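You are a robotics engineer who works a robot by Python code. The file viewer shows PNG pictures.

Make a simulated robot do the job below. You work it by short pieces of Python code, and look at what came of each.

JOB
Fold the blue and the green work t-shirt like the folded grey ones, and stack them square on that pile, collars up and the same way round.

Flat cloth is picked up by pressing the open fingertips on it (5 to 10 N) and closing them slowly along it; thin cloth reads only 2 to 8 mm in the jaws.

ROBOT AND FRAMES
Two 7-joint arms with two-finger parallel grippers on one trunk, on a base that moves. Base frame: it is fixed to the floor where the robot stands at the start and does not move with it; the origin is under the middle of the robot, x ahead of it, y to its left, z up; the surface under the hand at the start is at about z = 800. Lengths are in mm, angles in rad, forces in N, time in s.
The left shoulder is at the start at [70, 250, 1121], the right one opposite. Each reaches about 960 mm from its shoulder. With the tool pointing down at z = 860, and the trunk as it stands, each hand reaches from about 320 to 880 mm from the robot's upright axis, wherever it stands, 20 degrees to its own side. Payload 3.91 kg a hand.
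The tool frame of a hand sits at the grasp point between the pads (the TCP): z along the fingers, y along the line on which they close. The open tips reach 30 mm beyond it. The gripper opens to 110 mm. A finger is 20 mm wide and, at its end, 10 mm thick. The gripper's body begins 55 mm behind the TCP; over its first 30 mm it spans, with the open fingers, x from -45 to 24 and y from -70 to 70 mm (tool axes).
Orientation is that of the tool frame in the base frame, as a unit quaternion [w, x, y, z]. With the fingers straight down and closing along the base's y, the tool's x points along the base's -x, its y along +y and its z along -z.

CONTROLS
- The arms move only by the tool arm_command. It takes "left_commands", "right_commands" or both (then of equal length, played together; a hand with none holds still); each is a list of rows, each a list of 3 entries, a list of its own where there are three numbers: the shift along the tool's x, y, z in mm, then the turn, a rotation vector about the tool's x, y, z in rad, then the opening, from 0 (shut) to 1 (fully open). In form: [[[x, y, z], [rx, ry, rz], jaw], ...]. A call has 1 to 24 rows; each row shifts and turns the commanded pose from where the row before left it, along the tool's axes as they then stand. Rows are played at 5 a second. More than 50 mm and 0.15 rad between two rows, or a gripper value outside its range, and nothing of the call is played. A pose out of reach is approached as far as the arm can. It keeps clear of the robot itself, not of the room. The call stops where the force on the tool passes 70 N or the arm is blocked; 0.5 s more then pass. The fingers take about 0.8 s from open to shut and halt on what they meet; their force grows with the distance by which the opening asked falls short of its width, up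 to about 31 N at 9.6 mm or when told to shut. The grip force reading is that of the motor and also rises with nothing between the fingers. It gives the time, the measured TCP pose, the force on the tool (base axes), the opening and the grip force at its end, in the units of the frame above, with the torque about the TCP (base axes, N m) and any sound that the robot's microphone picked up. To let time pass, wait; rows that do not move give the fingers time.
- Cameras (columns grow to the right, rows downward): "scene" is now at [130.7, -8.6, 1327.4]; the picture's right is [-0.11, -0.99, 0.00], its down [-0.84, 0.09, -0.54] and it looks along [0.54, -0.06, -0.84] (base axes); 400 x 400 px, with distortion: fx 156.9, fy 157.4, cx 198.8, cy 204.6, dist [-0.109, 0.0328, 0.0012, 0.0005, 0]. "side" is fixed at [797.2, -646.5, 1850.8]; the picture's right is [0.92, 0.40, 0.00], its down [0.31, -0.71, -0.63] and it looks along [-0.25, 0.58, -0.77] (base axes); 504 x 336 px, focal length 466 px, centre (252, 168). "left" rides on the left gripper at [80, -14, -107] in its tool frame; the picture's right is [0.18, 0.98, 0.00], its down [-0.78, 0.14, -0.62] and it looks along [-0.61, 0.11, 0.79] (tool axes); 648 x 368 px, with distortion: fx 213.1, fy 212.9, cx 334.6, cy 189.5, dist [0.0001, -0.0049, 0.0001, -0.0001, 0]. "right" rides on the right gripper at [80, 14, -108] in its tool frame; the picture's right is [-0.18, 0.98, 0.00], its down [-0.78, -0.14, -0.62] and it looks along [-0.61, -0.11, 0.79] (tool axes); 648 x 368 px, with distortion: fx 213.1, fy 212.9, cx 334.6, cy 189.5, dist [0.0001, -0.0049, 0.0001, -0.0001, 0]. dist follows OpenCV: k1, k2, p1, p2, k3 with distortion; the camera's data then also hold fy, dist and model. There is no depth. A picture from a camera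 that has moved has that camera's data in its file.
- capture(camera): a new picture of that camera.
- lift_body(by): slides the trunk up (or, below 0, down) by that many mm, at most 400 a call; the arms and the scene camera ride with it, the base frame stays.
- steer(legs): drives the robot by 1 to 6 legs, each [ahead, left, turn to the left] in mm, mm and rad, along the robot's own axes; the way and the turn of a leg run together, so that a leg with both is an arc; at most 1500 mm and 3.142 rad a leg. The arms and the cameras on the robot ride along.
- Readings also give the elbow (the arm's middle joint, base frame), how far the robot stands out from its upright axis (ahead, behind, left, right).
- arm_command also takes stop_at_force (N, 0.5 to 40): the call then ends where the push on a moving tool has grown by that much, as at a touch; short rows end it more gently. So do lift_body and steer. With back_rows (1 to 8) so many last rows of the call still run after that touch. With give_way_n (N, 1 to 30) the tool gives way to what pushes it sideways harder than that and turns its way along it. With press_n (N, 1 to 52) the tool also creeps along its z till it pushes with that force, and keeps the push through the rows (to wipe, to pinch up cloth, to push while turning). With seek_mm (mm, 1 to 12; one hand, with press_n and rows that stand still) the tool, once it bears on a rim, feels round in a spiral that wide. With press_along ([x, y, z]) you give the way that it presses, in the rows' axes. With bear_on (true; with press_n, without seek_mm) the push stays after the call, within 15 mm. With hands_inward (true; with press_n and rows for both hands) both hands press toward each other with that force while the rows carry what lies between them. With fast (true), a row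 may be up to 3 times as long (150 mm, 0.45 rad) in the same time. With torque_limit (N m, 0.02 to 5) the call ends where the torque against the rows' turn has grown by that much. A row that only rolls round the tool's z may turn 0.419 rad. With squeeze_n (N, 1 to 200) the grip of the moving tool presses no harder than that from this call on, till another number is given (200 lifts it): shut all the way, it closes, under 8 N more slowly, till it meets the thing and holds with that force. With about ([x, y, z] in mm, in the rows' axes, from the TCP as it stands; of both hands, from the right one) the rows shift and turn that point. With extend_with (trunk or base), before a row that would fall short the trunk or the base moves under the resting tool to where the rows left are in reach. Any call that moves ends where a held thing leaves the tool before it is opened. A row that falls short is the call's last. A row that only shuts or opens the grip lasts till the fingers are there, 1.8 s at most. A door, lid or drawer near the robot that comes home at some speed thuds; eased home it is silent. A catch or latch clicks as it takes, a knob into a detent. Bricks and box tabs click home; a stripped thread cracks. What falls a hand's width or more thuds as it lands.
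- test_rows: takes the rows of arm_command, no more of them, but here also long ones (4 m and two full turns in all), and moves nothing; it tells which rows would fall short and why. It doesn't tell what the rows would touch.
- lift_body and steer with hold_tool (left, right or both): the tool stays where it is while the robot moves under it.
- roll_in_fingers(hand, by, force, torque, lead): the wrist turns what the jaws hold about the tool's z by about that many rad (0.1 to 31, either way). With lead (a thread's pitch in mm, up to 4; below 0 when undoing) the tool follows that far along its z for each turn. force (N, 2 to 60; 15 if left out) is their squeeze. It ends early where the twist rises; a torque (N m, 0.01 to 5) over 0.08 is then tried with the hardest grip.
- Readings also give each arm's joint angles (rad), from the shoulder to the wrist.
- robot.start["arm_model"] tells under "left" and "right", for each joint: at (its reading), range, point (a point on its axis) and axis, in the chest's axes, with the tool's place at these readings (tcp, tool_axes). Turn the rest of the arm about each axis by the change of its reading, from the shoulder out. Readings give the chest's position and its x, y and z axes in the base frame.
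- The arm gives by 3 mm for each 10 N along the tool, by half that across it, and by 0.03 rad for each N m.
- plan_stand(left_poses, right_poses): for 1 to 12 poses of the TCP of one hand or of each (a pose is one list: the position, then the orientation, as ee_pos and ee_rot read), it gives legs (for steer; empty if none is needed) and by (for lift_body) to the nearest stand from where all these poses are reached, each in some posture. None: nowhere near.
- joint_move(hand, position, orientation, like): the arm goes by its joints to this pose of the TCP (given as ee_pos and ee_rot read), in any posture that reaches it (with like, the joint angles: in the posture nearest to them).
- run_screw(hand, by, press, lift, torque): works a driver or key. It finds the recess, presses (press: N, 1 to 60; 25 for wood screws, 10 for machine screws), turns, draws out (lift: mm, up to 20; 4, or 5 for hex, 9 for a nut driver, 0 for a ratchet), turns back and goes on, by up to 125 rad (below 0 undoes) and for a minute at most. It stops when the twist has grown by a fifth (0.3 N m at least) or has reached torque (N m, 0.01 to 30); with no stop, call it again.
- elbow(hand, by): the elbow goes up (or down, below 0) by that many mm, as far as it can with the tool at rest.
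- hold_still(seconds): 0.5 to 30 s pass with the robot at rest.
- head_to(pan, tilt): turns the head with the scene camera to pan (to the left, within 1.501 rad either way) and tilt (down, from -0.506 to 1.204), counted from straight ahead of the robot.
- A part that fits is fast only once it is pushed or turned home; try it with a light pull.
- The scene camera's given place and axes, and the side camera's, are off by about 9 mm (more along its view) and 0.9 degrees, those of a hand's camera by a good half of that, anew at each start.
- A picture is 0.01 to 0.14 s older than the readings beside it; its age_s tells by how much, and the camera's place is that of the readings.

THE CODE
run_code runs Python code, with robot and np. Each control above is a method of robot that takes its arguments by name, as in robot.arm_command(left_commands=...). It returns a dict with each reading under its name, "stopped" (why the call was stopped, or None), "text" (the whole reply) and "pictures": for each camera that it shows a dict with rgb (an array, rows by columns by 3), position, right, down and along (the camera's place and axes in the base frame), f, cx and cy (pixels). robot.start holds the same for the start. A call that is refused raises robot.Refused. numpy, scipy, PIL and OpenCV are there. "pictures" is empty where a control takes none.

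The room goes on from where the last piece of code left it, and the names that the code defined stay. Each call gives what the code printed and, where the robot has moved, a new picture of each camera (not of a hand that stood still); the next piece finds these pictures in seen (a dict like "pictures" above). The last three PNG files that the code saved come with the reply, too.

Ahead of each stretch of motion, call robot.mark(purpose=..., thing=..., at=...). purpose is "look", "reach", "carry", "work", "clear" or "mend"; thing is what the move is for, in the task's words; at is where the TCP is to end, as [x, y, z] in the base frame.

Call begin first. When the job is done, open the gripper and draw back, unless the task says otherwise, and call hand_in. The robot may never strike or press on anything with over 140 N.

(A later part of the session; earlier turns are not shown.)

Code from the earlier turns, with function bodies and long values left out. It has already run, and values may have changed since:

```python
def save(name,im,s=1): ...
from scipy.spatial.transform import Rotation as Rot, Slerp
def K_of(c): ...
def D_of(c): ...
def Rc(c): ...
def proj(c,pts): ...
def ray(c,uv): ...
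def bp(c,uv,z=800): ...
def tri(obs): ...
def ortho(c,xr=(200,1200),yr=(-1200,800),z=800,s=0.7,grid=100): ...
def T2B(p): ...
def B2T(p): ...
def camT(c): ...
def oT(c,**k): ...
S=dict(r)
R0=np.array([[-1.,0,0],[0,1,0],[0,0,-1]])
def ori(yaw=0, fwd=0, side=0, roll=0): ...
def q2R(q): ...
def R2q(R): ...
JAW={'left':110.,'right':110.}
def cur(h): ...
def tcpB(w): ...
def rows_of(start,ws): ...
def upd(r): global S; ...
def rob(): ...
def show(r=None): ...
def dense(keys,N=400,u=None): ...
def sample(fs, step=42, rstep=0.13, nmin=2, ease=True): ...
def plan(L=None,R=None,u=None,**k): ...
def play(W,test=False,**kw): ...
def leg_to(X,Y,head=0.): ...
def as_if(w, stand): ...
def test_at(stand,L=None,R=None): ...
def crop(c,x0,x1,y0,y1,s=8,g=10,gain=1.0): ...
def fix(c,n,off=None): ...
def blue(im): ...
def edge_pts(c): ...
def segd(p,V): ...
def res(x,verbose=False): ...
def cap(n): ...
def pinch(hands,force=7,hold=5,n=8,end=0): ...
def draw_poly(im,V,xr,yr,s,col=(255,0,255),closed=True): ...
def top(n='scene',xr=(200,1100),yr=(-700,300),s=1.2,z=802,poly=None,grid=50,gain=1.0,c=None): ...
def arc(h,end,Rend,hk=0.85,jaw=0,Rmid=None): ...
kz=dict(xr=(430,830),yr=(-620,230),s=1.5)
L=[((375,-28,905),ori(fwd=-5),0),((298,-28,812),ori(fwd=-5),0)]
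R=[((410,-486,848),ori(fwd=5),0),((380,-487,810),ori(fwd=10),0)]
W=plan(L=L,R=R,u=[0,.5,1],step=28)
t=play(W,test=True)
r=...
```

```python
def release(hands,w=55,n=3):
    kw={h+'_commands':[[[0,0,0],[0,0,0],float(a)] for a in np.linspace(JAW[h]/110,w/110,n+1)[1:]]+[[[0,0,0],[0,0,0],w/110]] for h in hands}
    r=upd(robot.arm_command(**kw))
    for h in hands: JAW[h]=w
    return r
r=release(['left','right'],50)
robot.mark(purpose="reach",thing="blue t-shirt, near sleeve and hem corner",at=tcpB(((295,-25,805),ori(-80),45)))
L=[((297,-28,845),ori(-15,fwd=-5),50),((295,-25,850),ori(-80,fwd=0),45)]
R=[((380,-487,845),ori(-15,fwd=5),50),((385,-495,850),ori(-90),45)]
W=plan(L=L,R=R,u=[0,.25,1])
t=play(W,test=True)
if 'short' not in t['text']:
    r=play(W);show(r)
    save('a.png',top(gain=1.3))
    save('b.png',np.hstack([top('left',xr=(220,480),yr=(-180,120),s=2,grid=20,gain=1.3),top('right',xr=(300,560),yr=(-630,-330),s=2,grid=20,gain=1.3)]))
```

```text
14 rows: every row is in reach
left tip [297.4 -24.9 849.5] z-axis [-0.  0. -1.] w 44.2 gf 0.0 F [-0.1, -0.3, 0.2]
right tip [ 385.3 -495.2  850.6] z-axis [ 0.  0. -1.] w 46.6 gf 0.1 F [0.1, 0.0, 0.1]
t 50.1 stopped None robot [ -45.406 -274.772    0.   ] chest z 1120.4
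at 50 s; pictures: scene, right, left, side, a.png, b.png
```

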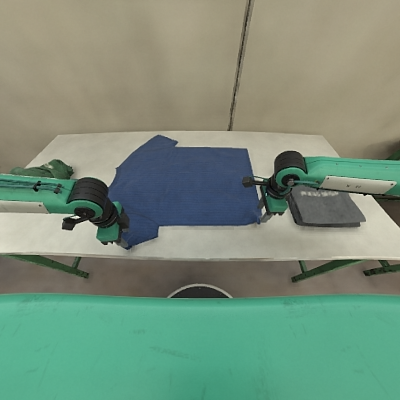

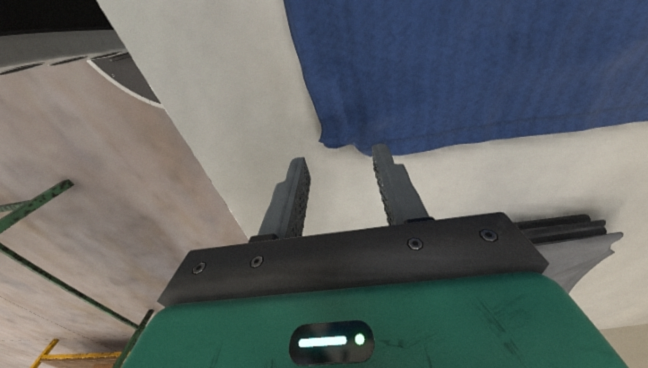

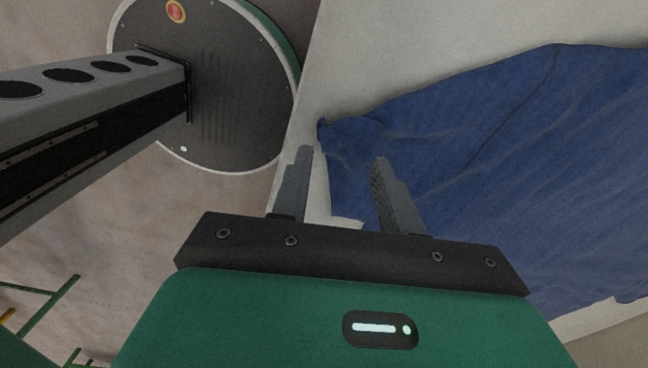

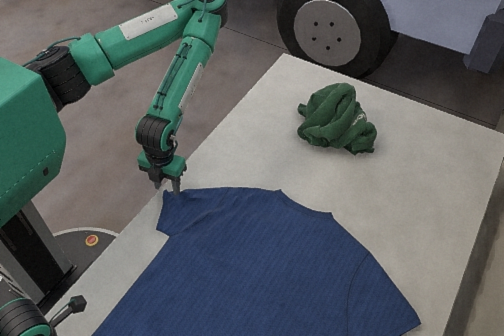

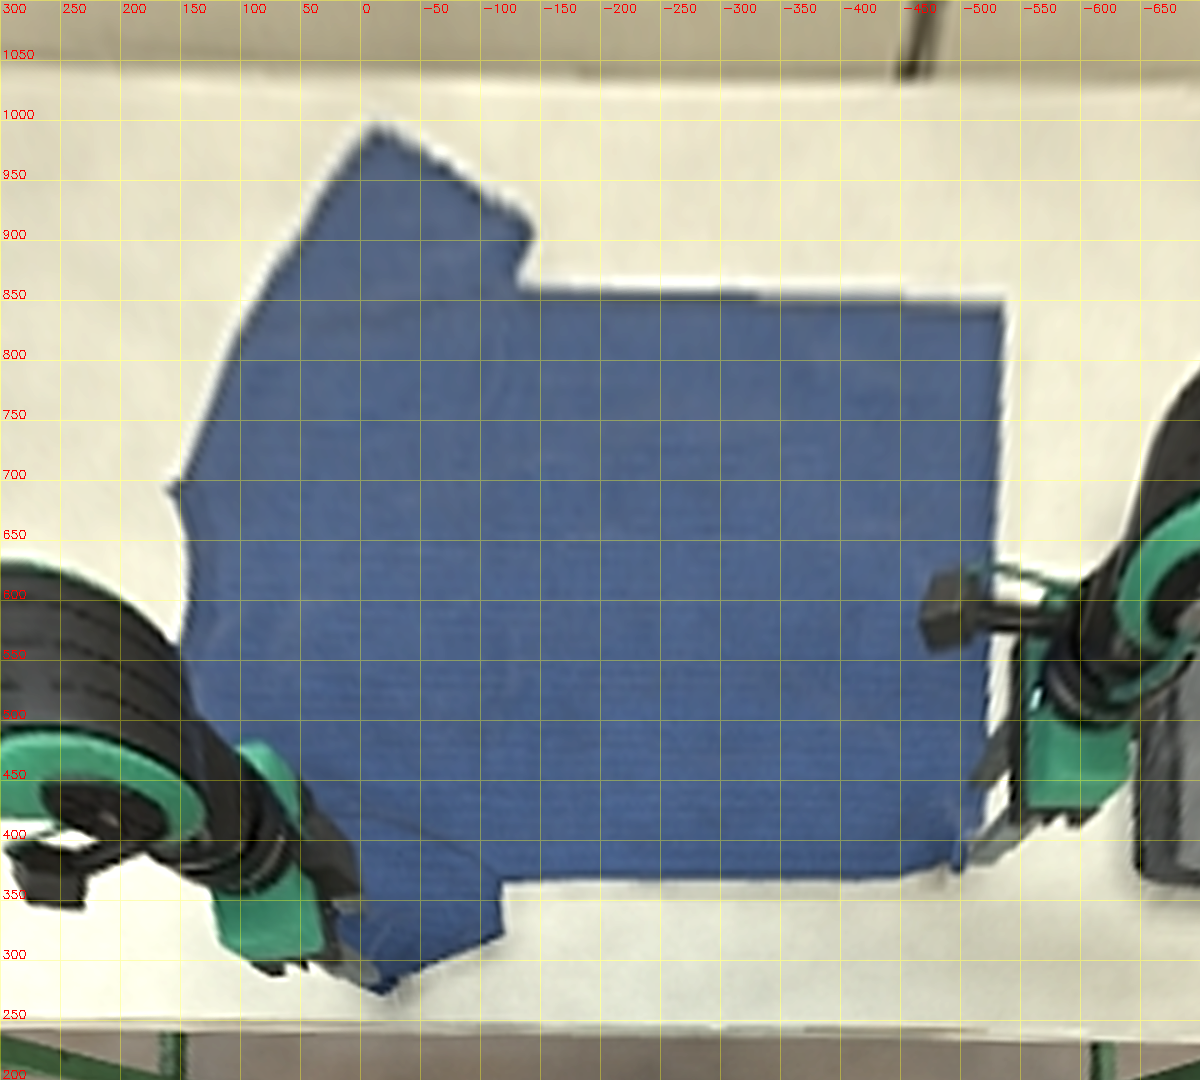

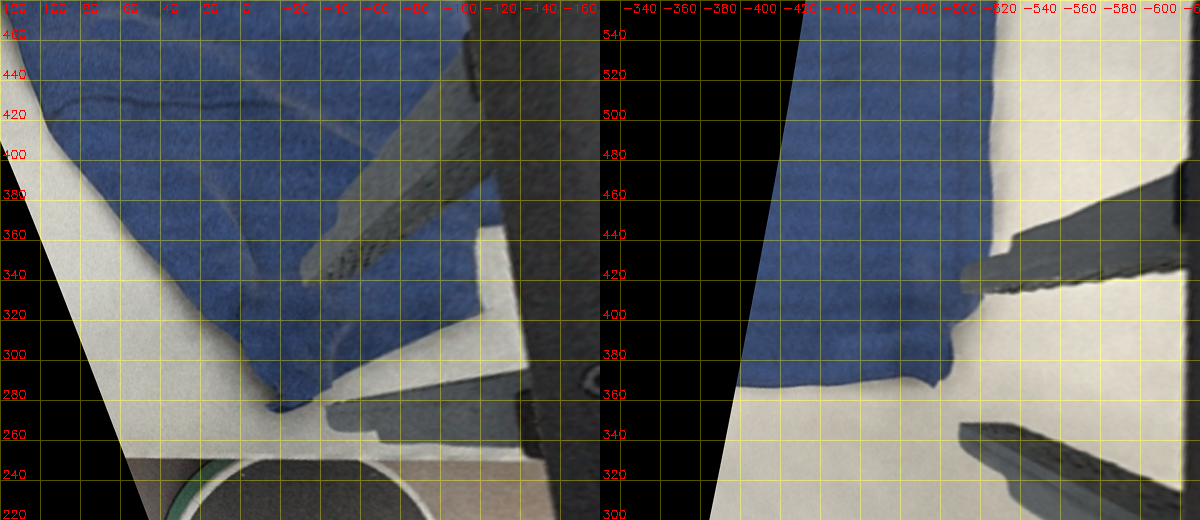

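```python
def pinch(hands,force=7,hold=4,n=7,end=0,shift=None):
    kw={}
    for h in hands:
        j=JAW[h]/110
        d=[0,0,0] if not shift or h not in shift else [float(a) for a in cur(h)[1].T@np.array(shift[h],float)/n]
        kw[h+'_commands']=[[[0,0,0],[0,0,0],j]]*hold+[[d,[0,0,0],float(a)] for a in np.linspace(j,end,n+1)[1:]]+[[[0,0,0],[0,0,0],end]]*2
    r=upd(robot.arm_command(press_n=force,**kw))
    for h in hands: JAW[h]=end*110
    return r
r=play(plan(L=[((302,-25,810),ori(-85),37)],R=[((391,-476,807),ori(-90),37)],step=20));show(r)
r=pinch(['left','right'],shift={'left':(15,0,0),'right':(15,0,0)});show(r)
save('a.png',top(gain=1.3))
save('b.png',np.vstack([crop(cap('left'),180,500,60,240,4,0,1.7),crop(cap('right'),180,500,60,240,4,0,1.7)]))
```

```text
left tip [300.  -24.9 809.8] z-axis [-0.  0. -1.] w 36.7 gf 0.1 F [0.4, 0.1, 0.7]
right tip [ 390.7 -476.2  806.3] z-axis [ 0.  0. -1.] w 36.6 gf 0.0 F [-0.2, 0.0, 0.1]
t 51.4 stopped None robot [ -45.406 -274.772    0.   ] chest z 1120.7
left tip [314.3 -25.3 806.2] z-axis [ 0.01  0.01 -1.  ] w 7.7 gf 6.5 F [-1.1, 1.1, 7.9]
right tip [ 405.6 -475.8  800.6] z-axis [ 0. -0. -1.] w 7.7 gf 6.2 F [-1.7, 0.2, 7.5]
t 54.3 stopped None robot [ -45.406 -274.772    0.   ] chest z 1120.7
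at 54 s; pictures: scene, right, left, side, a.png, b.png
```

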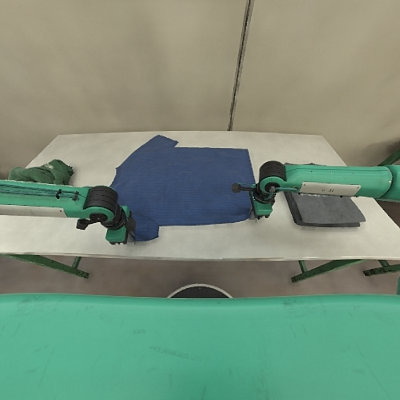

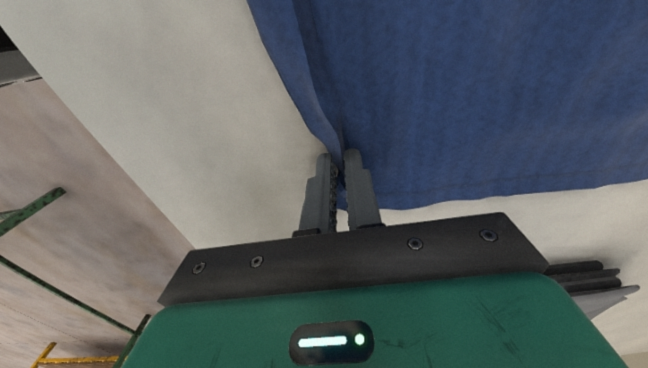

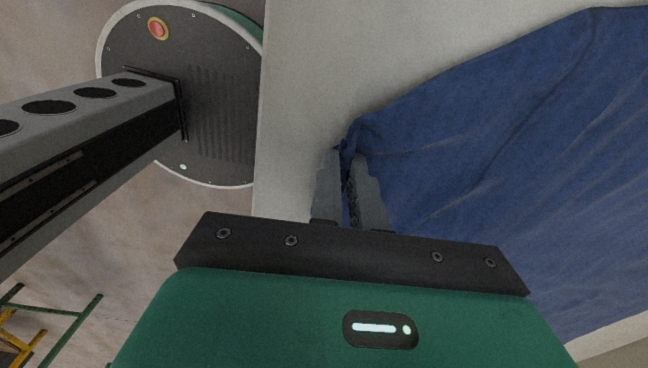

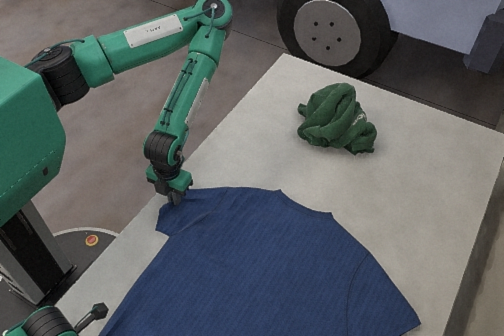

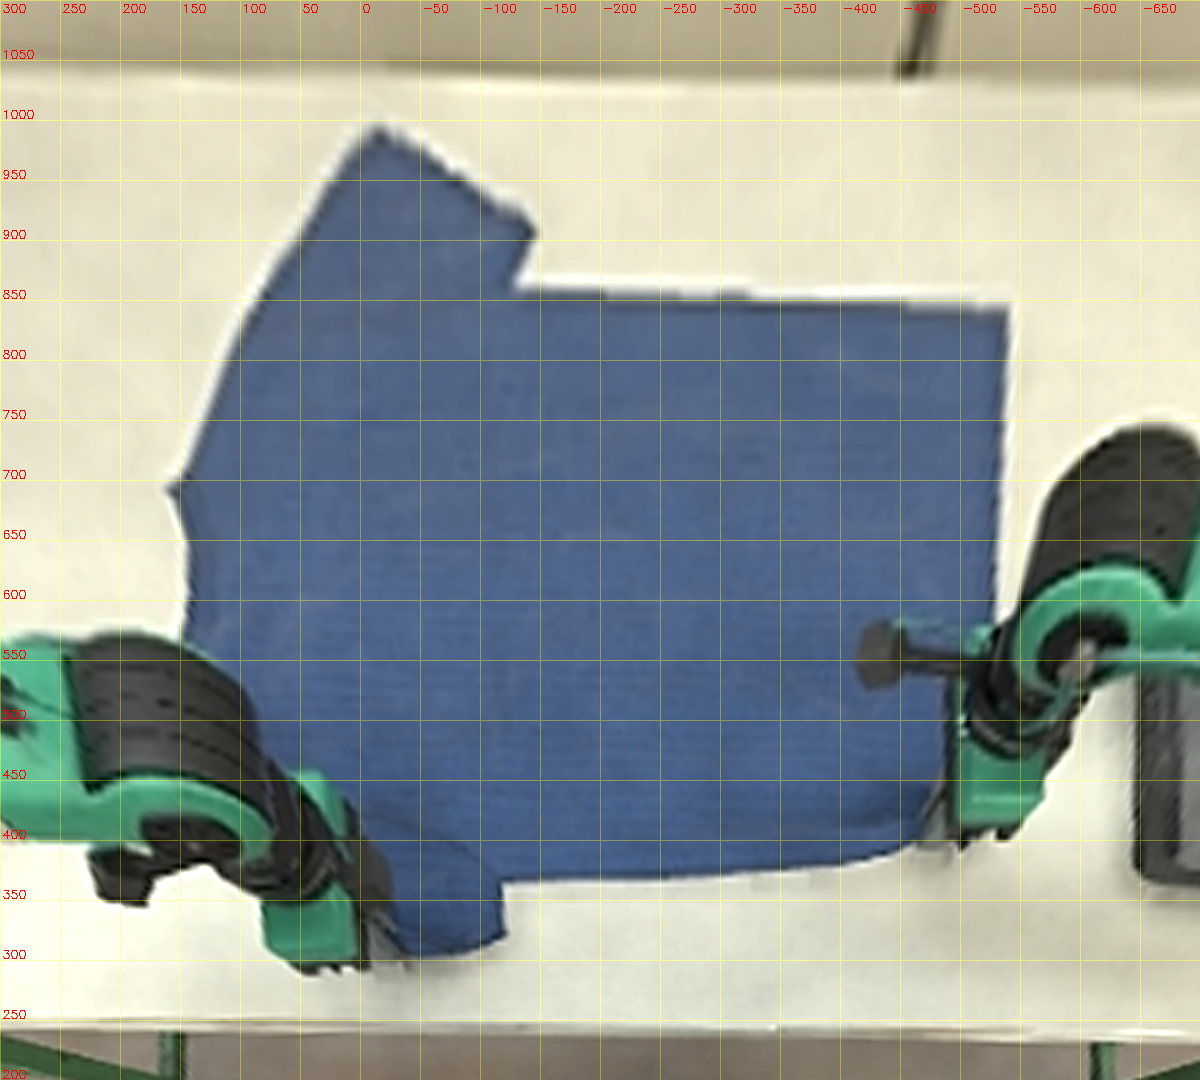

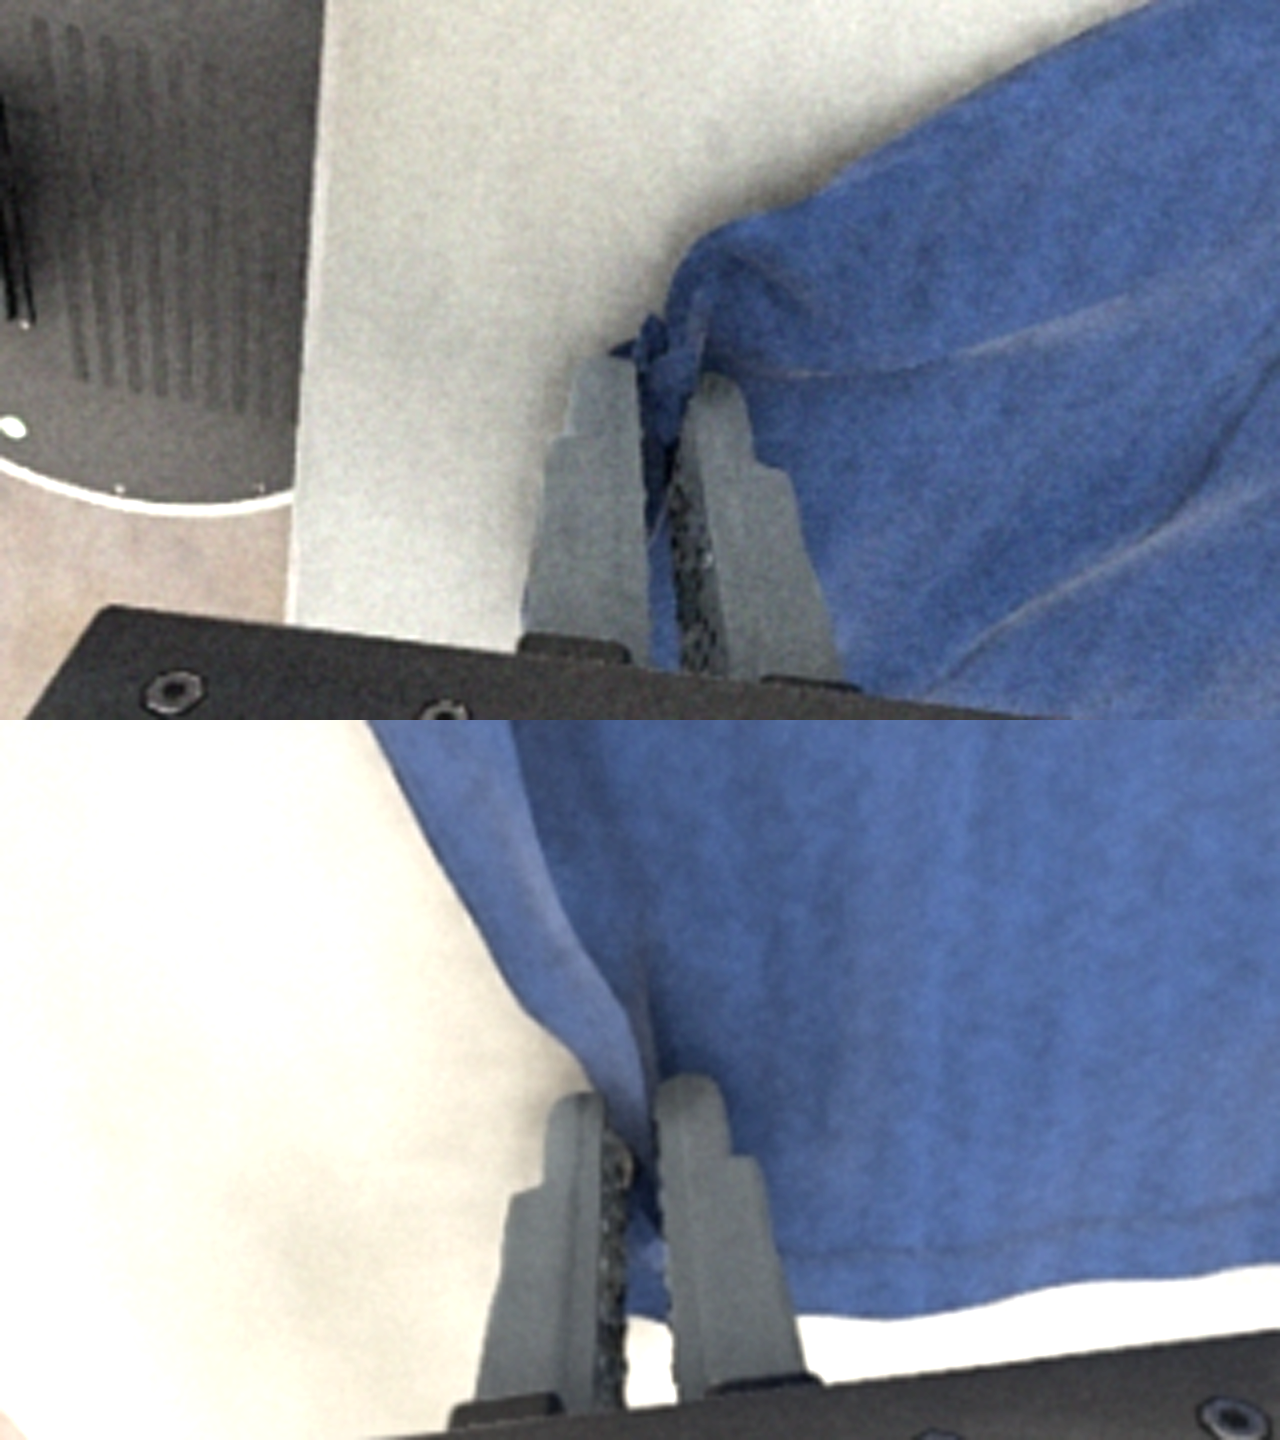

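```python
def oriW(yaw=0,fwd=0,side=0):
    return (Rot.from_euler('y',-fwd,degrees=True)*Rot.from_euler('x',side,degrees=True)*Rot.from_euler('z',yaw,degrees=True)).as_matrix()@R0
def still(hands,n=3,jaw=None,**k):
    if jaw is not None:
        for h in hands: JAW[h]=jaw
    return upd(robot.arm_command(**{h+'_commands':[[[0,0,0],[0,0,0],JAW[h]/110]]*n for h in hands},**k))
r=still(['left','right'],2,0);show(r)
L=[((385,-25,900),oriW(-87,0),0),((475,-25,948),oriW(-90,-8),0),((545,-25,892),oriW(-95,-22),0),((605,-25,835),oriW(-100,-30),0)]
R=[((432,-476,833),oriW(-90,0),0),((464,-476,850),oriW(-90,-8),0),((487,-477,838),oriW(-90,-22),0),((505,-478,826),oriW(-90,-30),0)]
W=plan(L=L,R=R,u=[0,.25,.5,.75,1],step=26)
t=play(W,test=True)
if 'short' not in t['text'] and S['left_grasp_force']>20:
    robot.mark(purpose="work",thing="blue t-shirt, fold the near side in",at=tcpB(L[-1]))
    r=play(W);show(r)
    kz=dict(xr=(400,900),yr=(-620,230),s=1.4)
    save('a.png',np.vstack([top(gain=1.4,**kz),top('side',gain=1.6,**kz)]))
```

```text
left tip [314.3 -25.3 806.1] z-axis [ 0.01  0.01 -1.  ] w 7.7 gf 6.7 F [-1.2, 1.1, 8.0]
right tip [ 405.6 -475.8  800.6] z-axis [ 0. -0. -1.] w 7.7 gf 6.1 F [-1.8, 0.0, 7.2]
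t 54.8 stopped None robot [ -45.406 -274.772    0.   ] chest z 1120.6
17 rows: every row is in reach
at 55 s; pictures: scene, side
```

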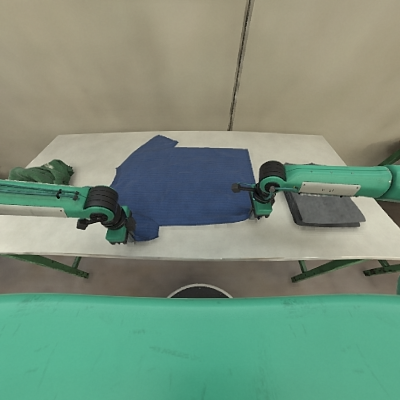

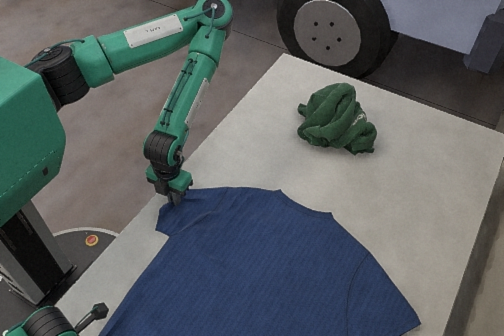

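```python
rows=[[[0,0,0],[0,0,0],j] for j in (0.09,0.0,0.0,0.0)]
r=upd(robot.arm_command(left_commands=rows,right_commands=rows));print(r['text'][:900]);show(r)
```

```text
time_s: 57.4
left_ee_pos: [310.0, -60.8, 837.6]
left_ee_rot: [0.002, 0.717, 0.697, 0.004]
left_wrist_force: [0.2, 0.2, 2.5]
left_mean force: [0.01, -0.19, 2.11]
left_wrist_torque: [0.06, -0.03, 0.01]
left_gripper_width: 5.3
left_grasp_force: 30.9
left_joint angles: [1.794, 1.038, -2.168, 2.447, 1.314, -1.23, -0.065]
left_elbow: [272.0, 284.2, 1158.2]
right_ee_pos: [350.6, -518.4, 831.7]
right_ee_rot: [0.001, 0.747, 0.665, -0.002]
right_wrist_force: [-0.5, -0.2, 2.2]
right_mean force: [-0.26, -0.1, 1.77]
right_wrist_torque: [0.01, 0.02, -0.01]
right_gripper_width: 4.8
right_grasp_force: 31.3
right_joint angles: [1.522, 0.881, -1.808, 2.169, -1.756, 1.367, -0.255]
right_elbow: [198.1, -846.9, 1103.1]
left joints allow a turn about the tool's z of: [2.967, -3.142]
right joints allow a turn about the tool's z of: [3.316, -2.618]
trunk travel left (down, up): [-556.0, 384.0]
robot x, y, headi
left tip [315.1 -25.3 807.6] z-axis [ 0.01  0.   -1.  ] w 5.3 gf 30.9 F [0.2, 0.2, 2.5]
right tip [ 406.8 -475.7  801.7] z-axis [-0. -0. -1.] w 4.8 gf 31.3 F [-0.5, -0.2, 2.2]
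t 57.4 stopped None robot [ -45.406 -274.772    0.   ] chest z 1120.7
at 57 s; pictures: scene, side
```

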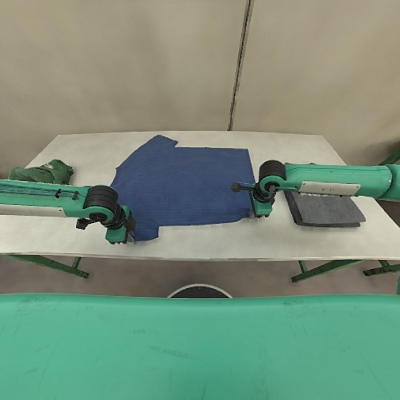

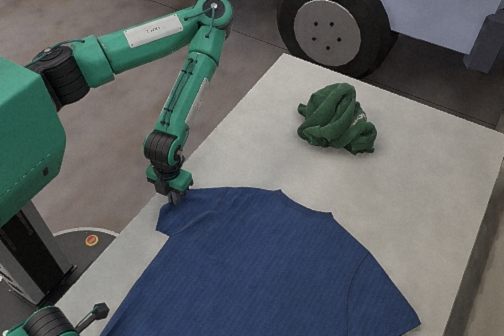

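```python
def pinch(hands,force=7,hold=4,stepw=6.5,shift=None):
    kw={};n=max(2,int(round((max(JAW[h] for h in hands)-12)/stepw)))
    for h in hands:
        js=list(np.linspace(JAW[h],12,n+1)[1:])+[0]
        dj=-np.diff([JAW[h]]+js[:-1]+[5]);dj=dj/dj.sum()
        d=np.zeros(3) if not shift or h not in shift else cur(h)[1].T@np.array(shift[h],float)
        kw[h+'_commands']=[[[0,0,0],[0,0,0],JAW[h]/110]]*hold+[[[float(a) for a in d*f],[0,0,0],float(j/110)] for j,f in zip(js,dj)]+[[[0,0,0],[0,0,0],0.0]]*2
    r=upd(robot.arm_command(press_n=force,**kw))
    for h in hands: JAW[h]=0
    return r
W=plan(L=L,R=R,u=[0,.25,.5,.75,1],step=26)
robot.mark(purpose="work",thing="blue t-shirt, fold the near side in",at=tcpB(L[-1]))
r=play(W);show(r)
kz=dict(xr=(400,900),yr=(-620,230),s=1.4)
save('a.png',np.vstack([top(gain=1.4,**kz),top('side',gain=1.6,**kz)]))
```

```text
left tip [605.3 -24.  829.9] z-axis [-0.5  -0.01 -0.87] w 4.9 gf 31.1 F [0.3, 0.2, 0.3]
right tip [ 503.4 -478.5  822.9] z-axis [-0.5  -0.   -0.87] w 4.4 gf 31.5 F [0.1, 0.0, 0.1]
t 61.3 stopped None robot [ -45.406 -274.772    0.   ] chest z 1120.7
at 62 s; pictures: scene, right, left, side, a.png
```

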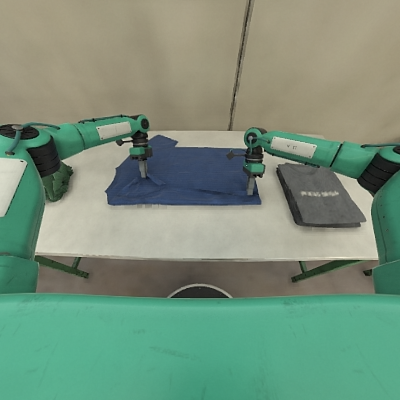

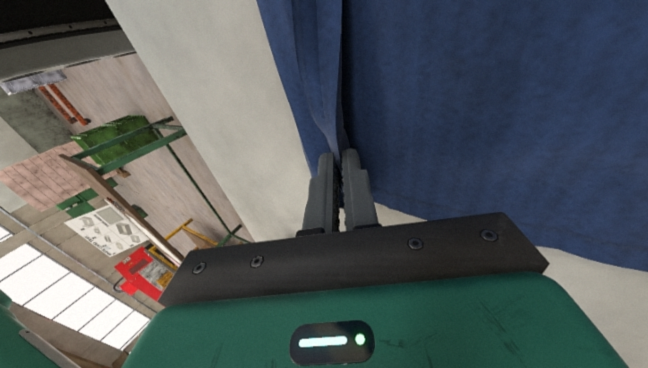

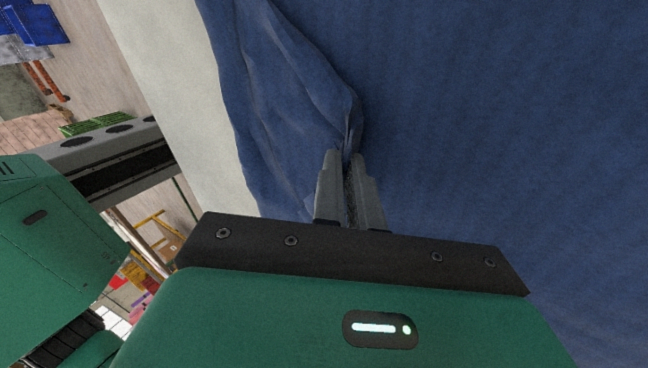

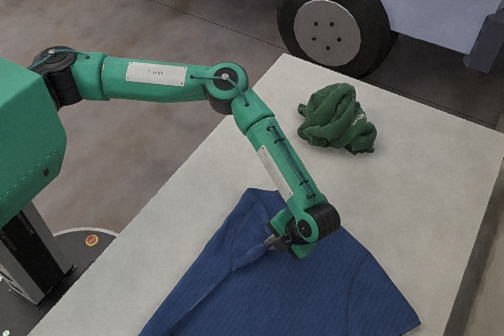

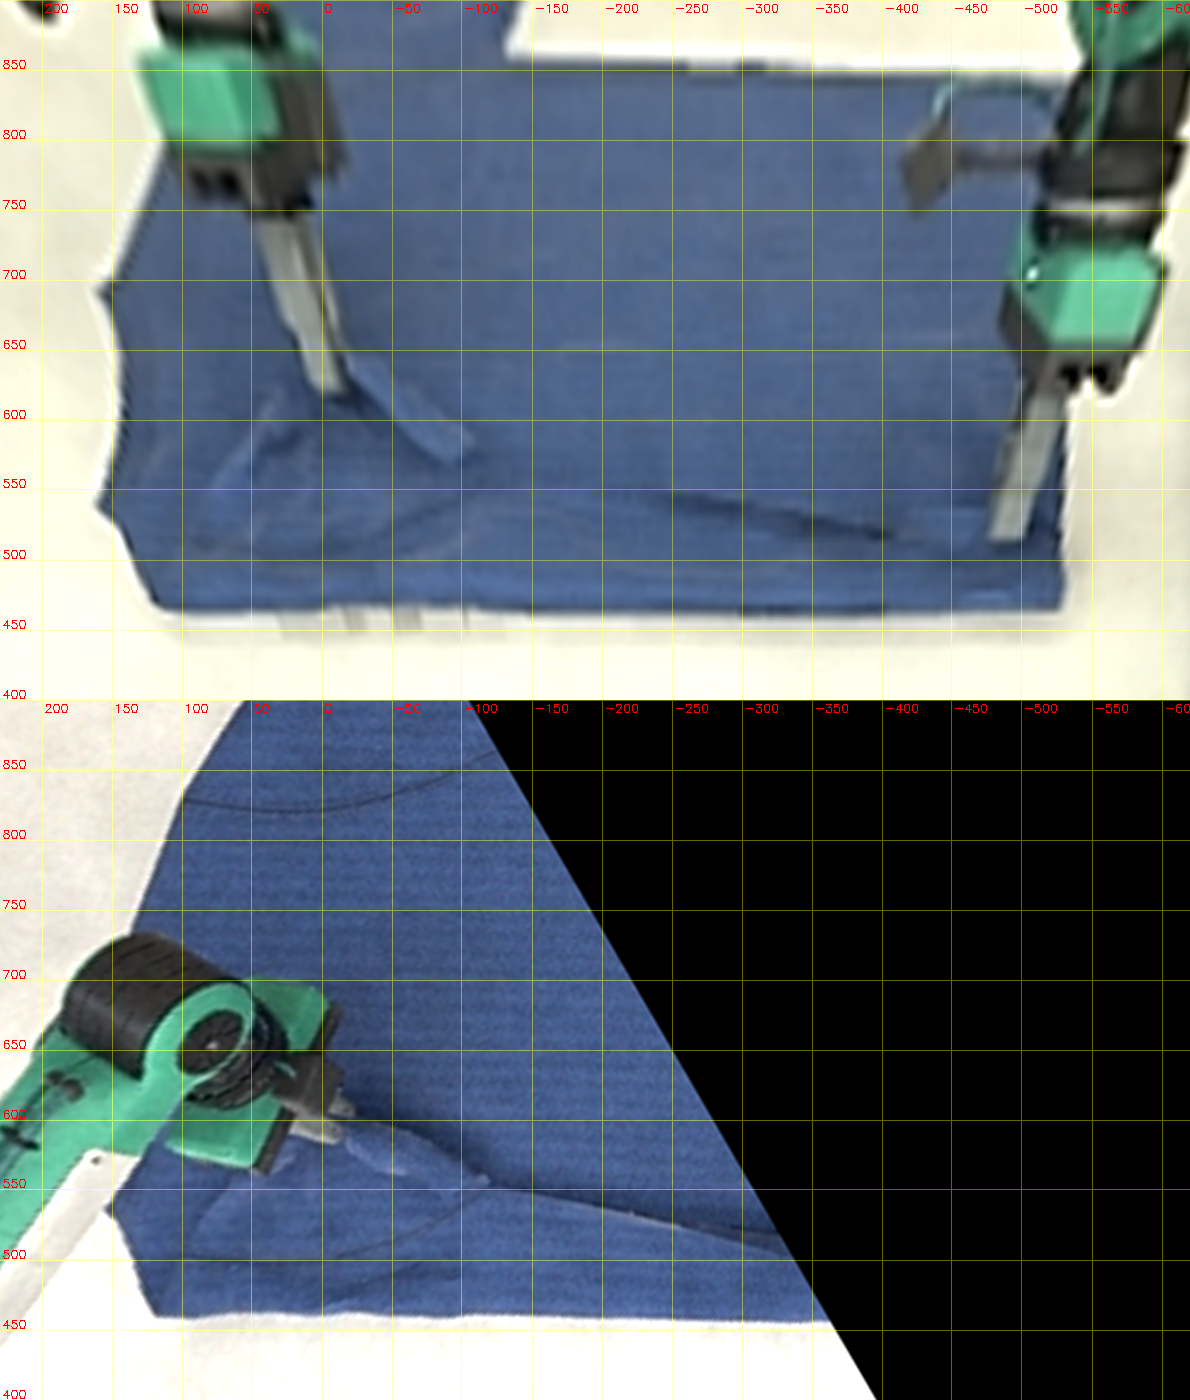

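```python
r=play(plan(L=[((640,-25,829),oriW(-100,-30),0)],R=[((520,-479,821),oriW(-90,-32),0)],step=12));show(r)
a=np.vstack([top(gain=1.4,**kz),top('side',gain=1.6,**kz)])
save('a.png',a)
```

```text
left tip [640.2 -25.1 829. ] z-axis [-0.5   0.   -0.87] w 4.9 gf 31.2 F [0.3, -0.1, 0.1]
right tip [ 519.7 -478.1  821. ] z-axis [-0.53 -0.   -0.85] w 4.4 gf 30.5 F [0.0, 0.2, 0.1]
t 62.9 stopped None robot [ -45.406 -274.772    0.   ] chest z 1119.4
at 63 s; pictures: scene, right, left, side, a.png
```

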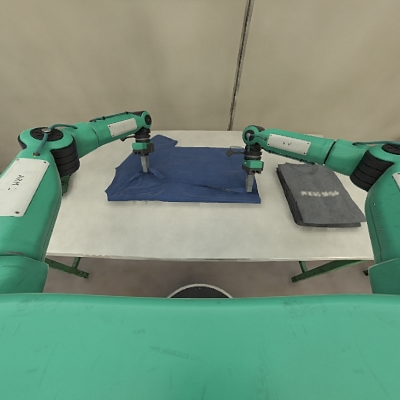

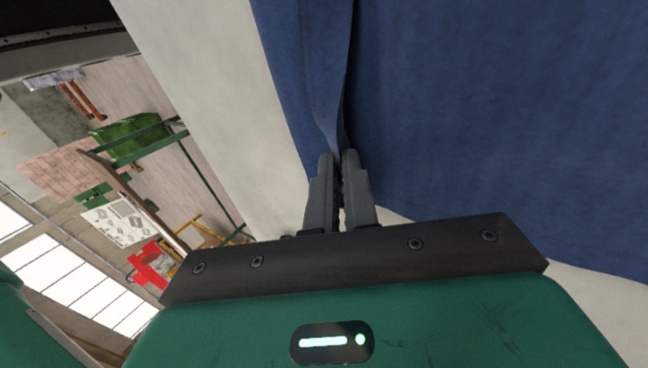

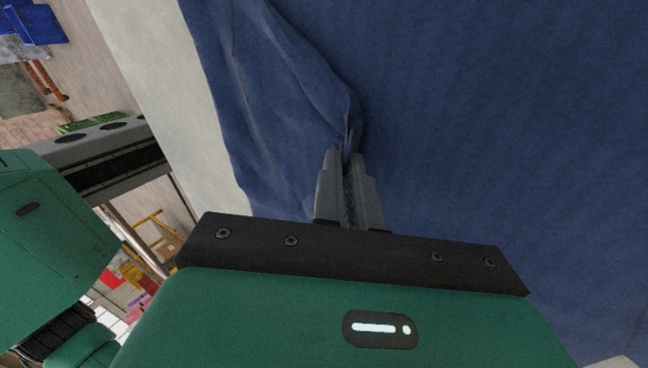

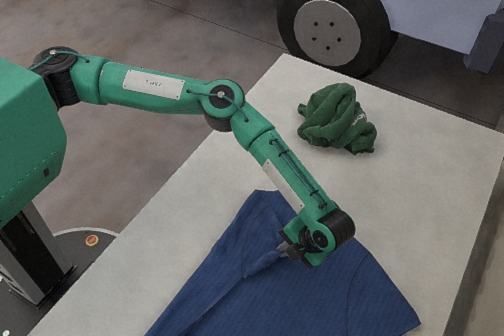

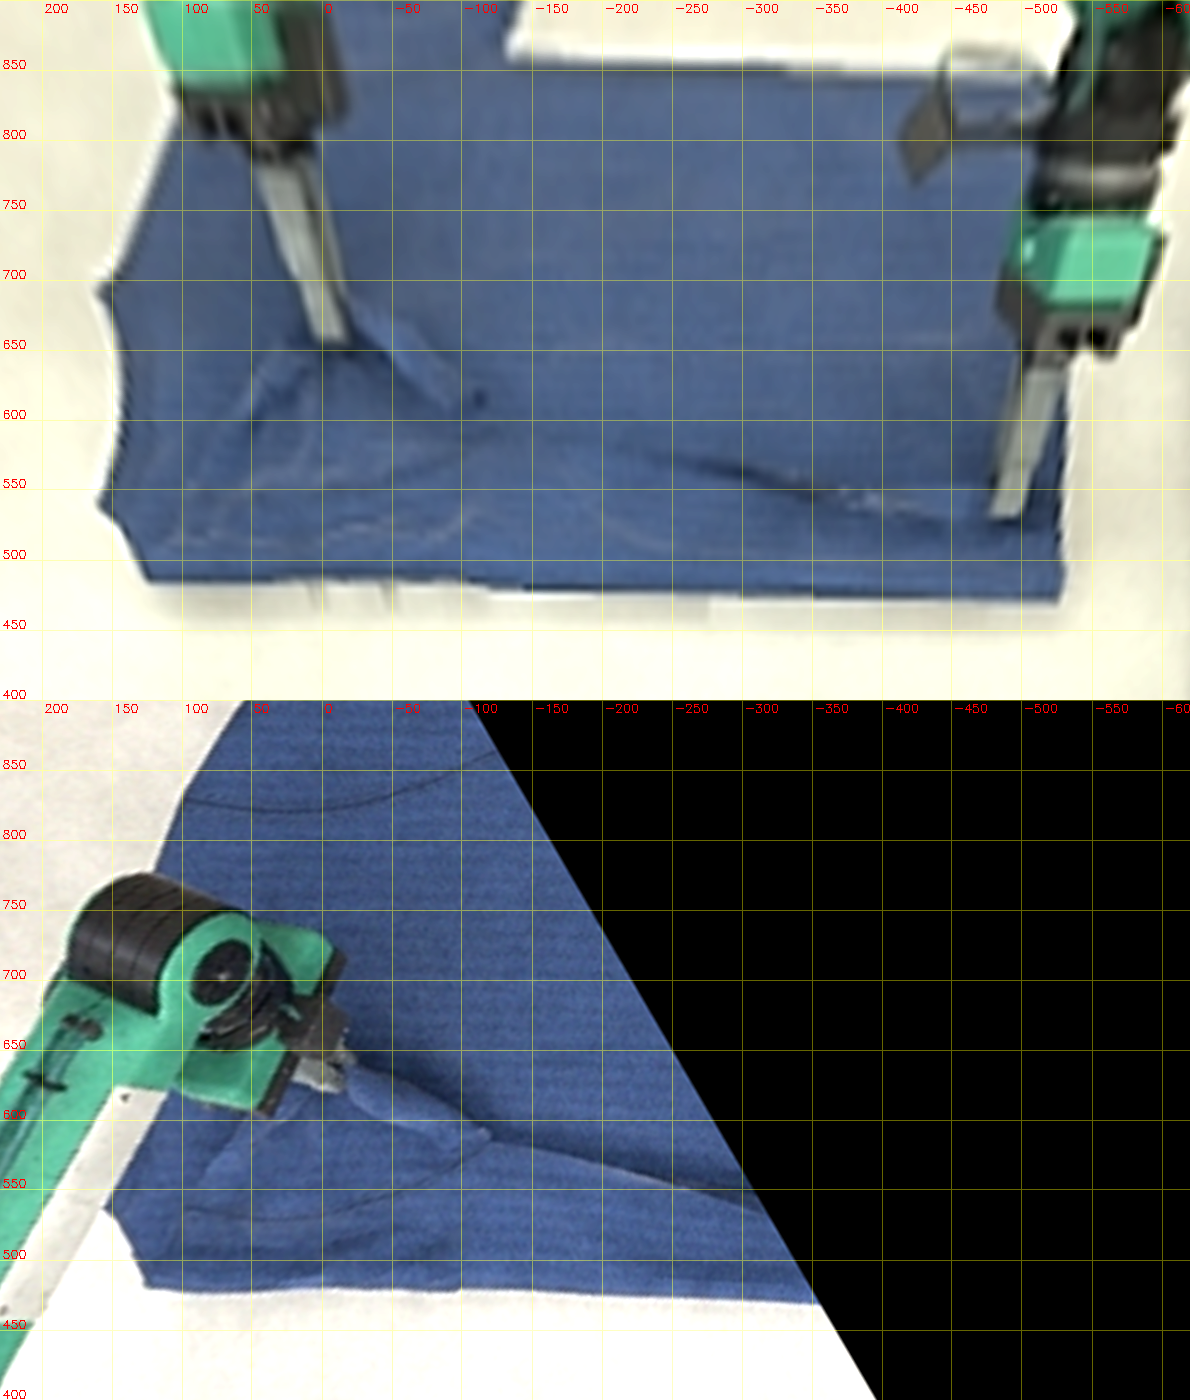

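```python
robot.mark(purpose="clear",thing="blue t-shirt, near flap",at=tcpB(((730,-35,880),oriW(-105),37)))
Lr=[((643,-25,829),oriW(-100,-30),14),((650,-25,828),oriW(-100,-28),28),((665,-26,827),oriW(-100,-24),30),((685,-27,828),oriW(-101,-18),30),((705,-30,840),oriW(-103,-12),34),((722,-34,862),oriW(-105,-6),37),((735,-38,880),oriW(-107,0),37),((742,-40,888),oriW(-108,4),37)]
Rr=[((523,-478,821),oriW(-90,-32),14),((530,-478,821),oriW(-90,-29),28),((545,-479,819),oriW(-90,-24),30),((565,-481,820),oriW(-90,-18),30),((585,-487,832),oriW(-90,-12),34),((602,-497,855),oriW(-90,-6),37),((615,-507,875),oriW(-90,0),37),((622,-512,885),oriW(-90,0),37)]
r=play({'left':Lr,'right':Rr});show(r)
robot.mark(purpose="reach",thing="blue t-shirt, far sleeve and hem corner",at=tcpB(((947,-48,805),oriW(-110),37)))
r=upd(robot.steer(legs=[leg_to(125,-275,0)]));show(r)
save('a.png',top(gain=1.4));save('b.png',top('side',gain=1.6))
```

```text
left tip [741.9 -40.9 888.1] z-axis [ 0.07 -0.   -1.  ] w 36.9 gf 0.3 F [0.4, -0.1, 0.2]
right tip [ 622.  -512.6  883.8] z-axis [-0.  0. -1.] w 36.7 gf 0.1 F [0.2, 0.0, 0.2]
t 66.0 stopped None robot [ -45.406 -274.772    0.   ] chest z 1121.0
left tip [913.6 -41.1 886.8] z-axis [ 0.07 -0.   -1.  ] w 36.9 gf 0.0 F [0.2, -0.3, 0.5]
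right tip [ 793.8 -512.2  883.2] z-axis [-0.  0. -1.] w 36.7 gf 0.0 F [0.1, 0.0, 0.0]
t 68.1 stopped None robot [ 1.25617e+02 -2.68850e+02 -4.00000e-03] chest z 1120.9
at 68 s; pictures: scene, right, left, side, a.png, b.png
```

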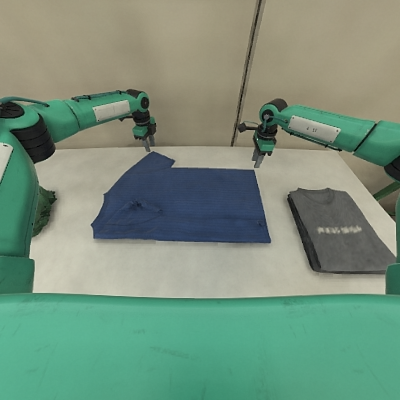

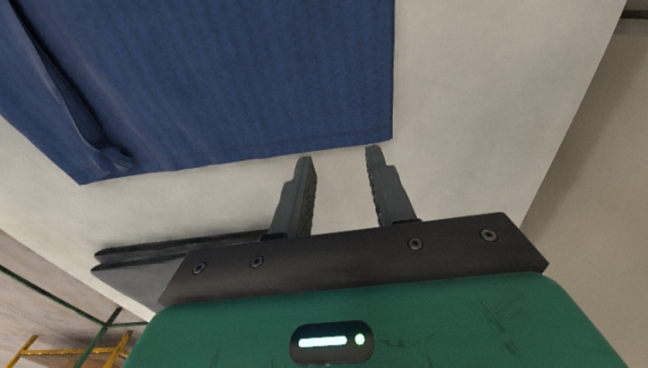

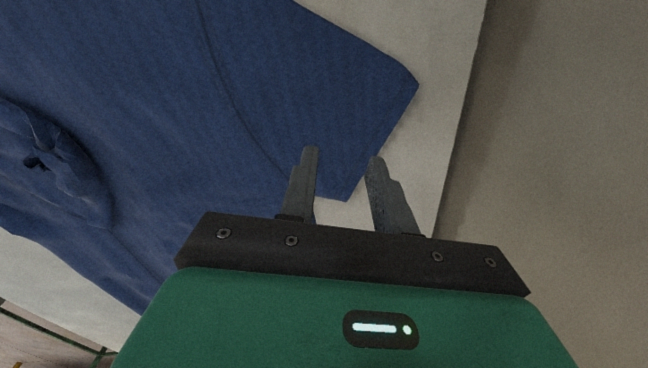

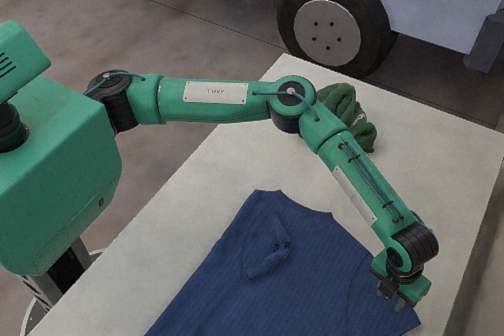

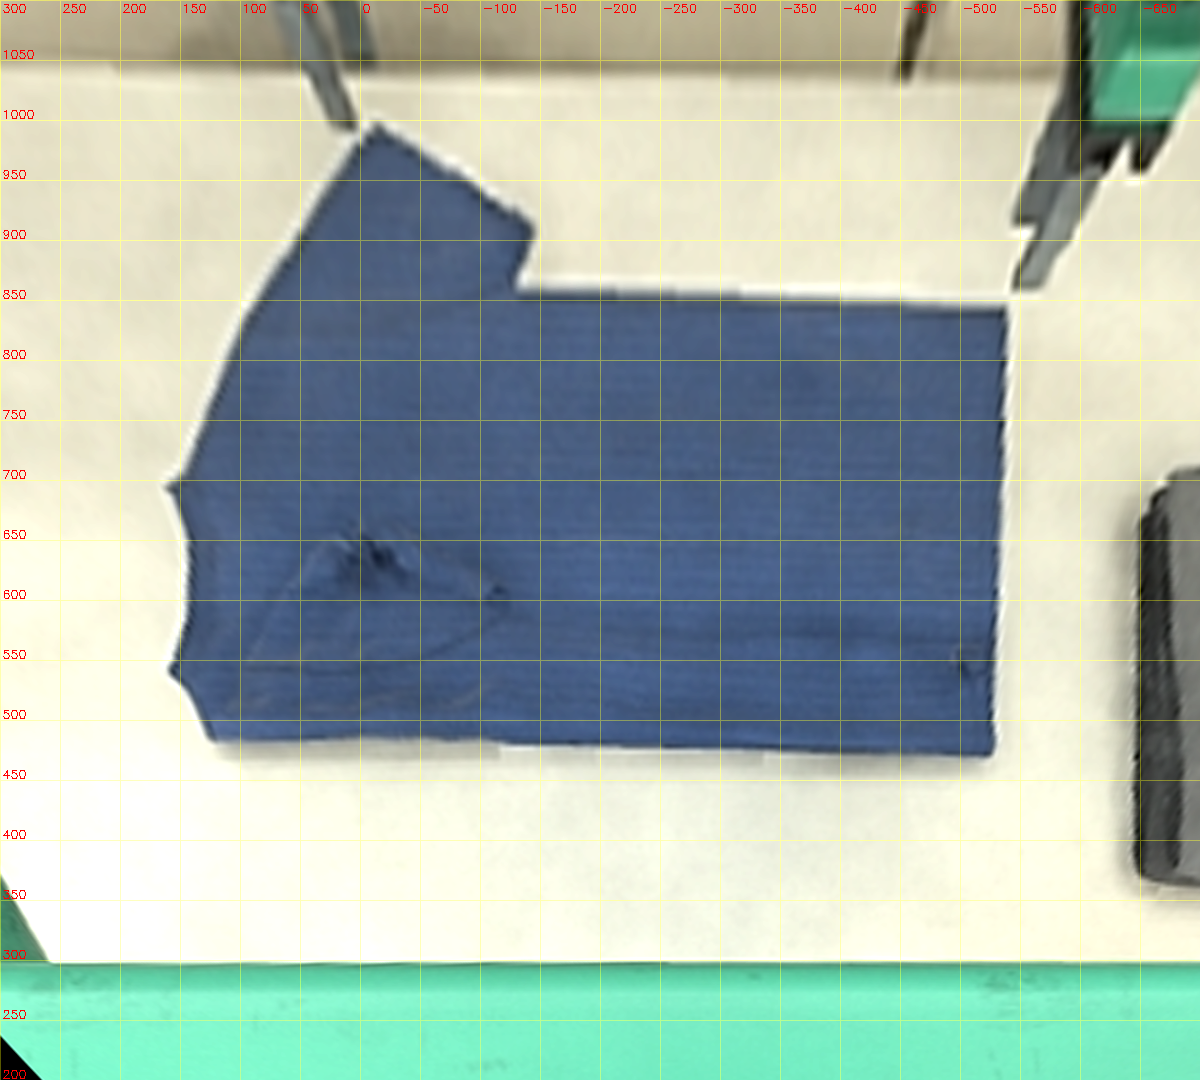

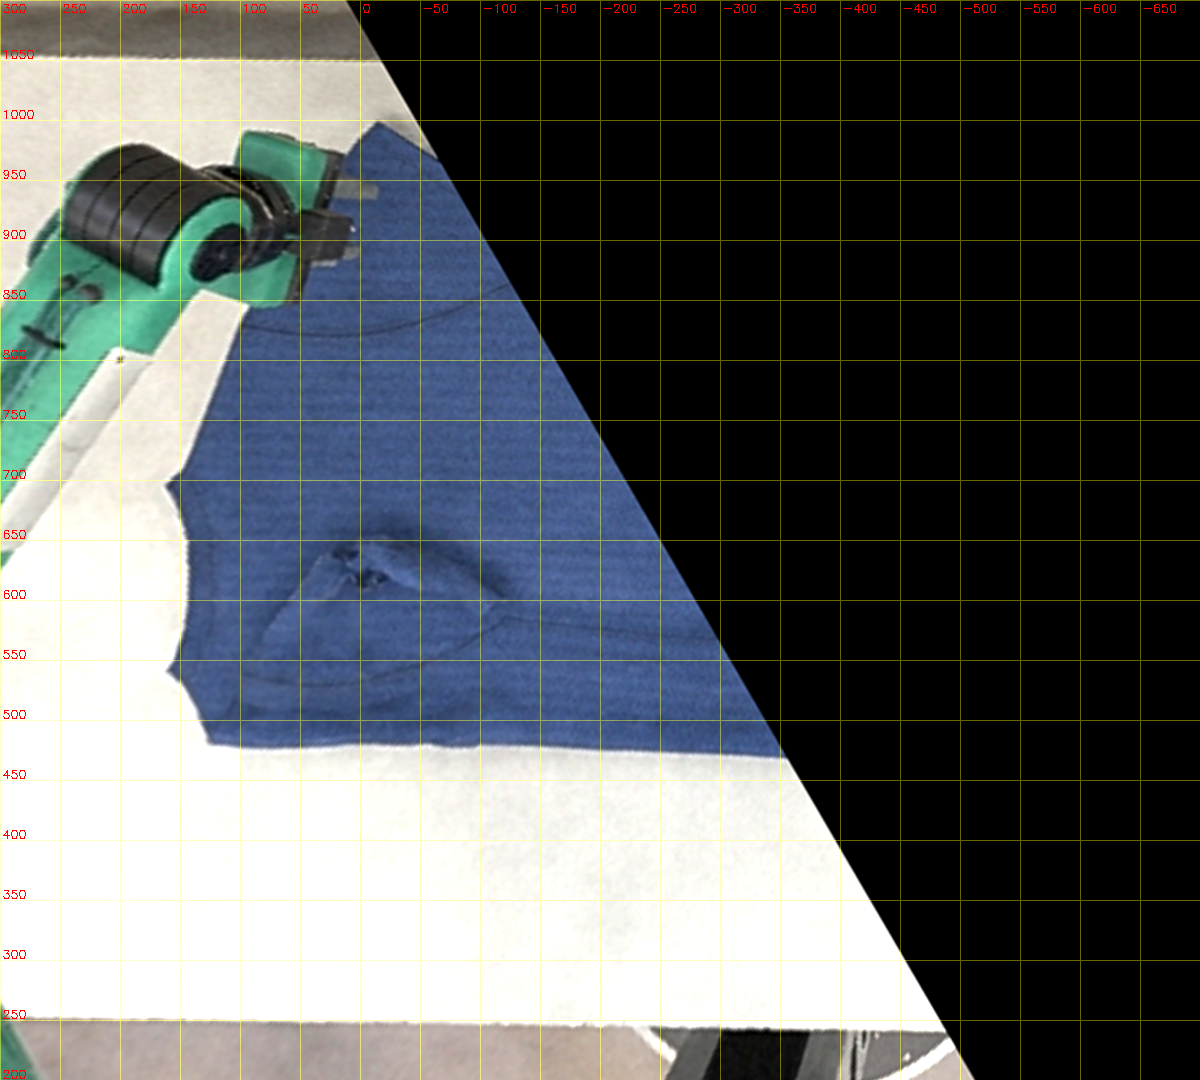

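```python
cl=cap('left');cr=cap('right');cs=cap('side')
save('a.png',np.hstack([crop(cl,0,160,70,250,4,0,2.2),crop(cs,230,326,190,298,20/3,0,2.0)[:720]]))
save('b.png',np.hstack([top(c=cl,xr=(800,1060),yr=(-200,100),s=2,grid=20,gain=1.5,z=805),top(c=cr,xr=(660,920),yr=(-650,-350),s=2,grid=20,gain=1.3)]))
save('c.png',top(xr=(300,800),yr=(-1050,-550),s=2,z=838,gain=1.3))
```

```text
at 68 s; pictures: a.png, b.png, c.png
```

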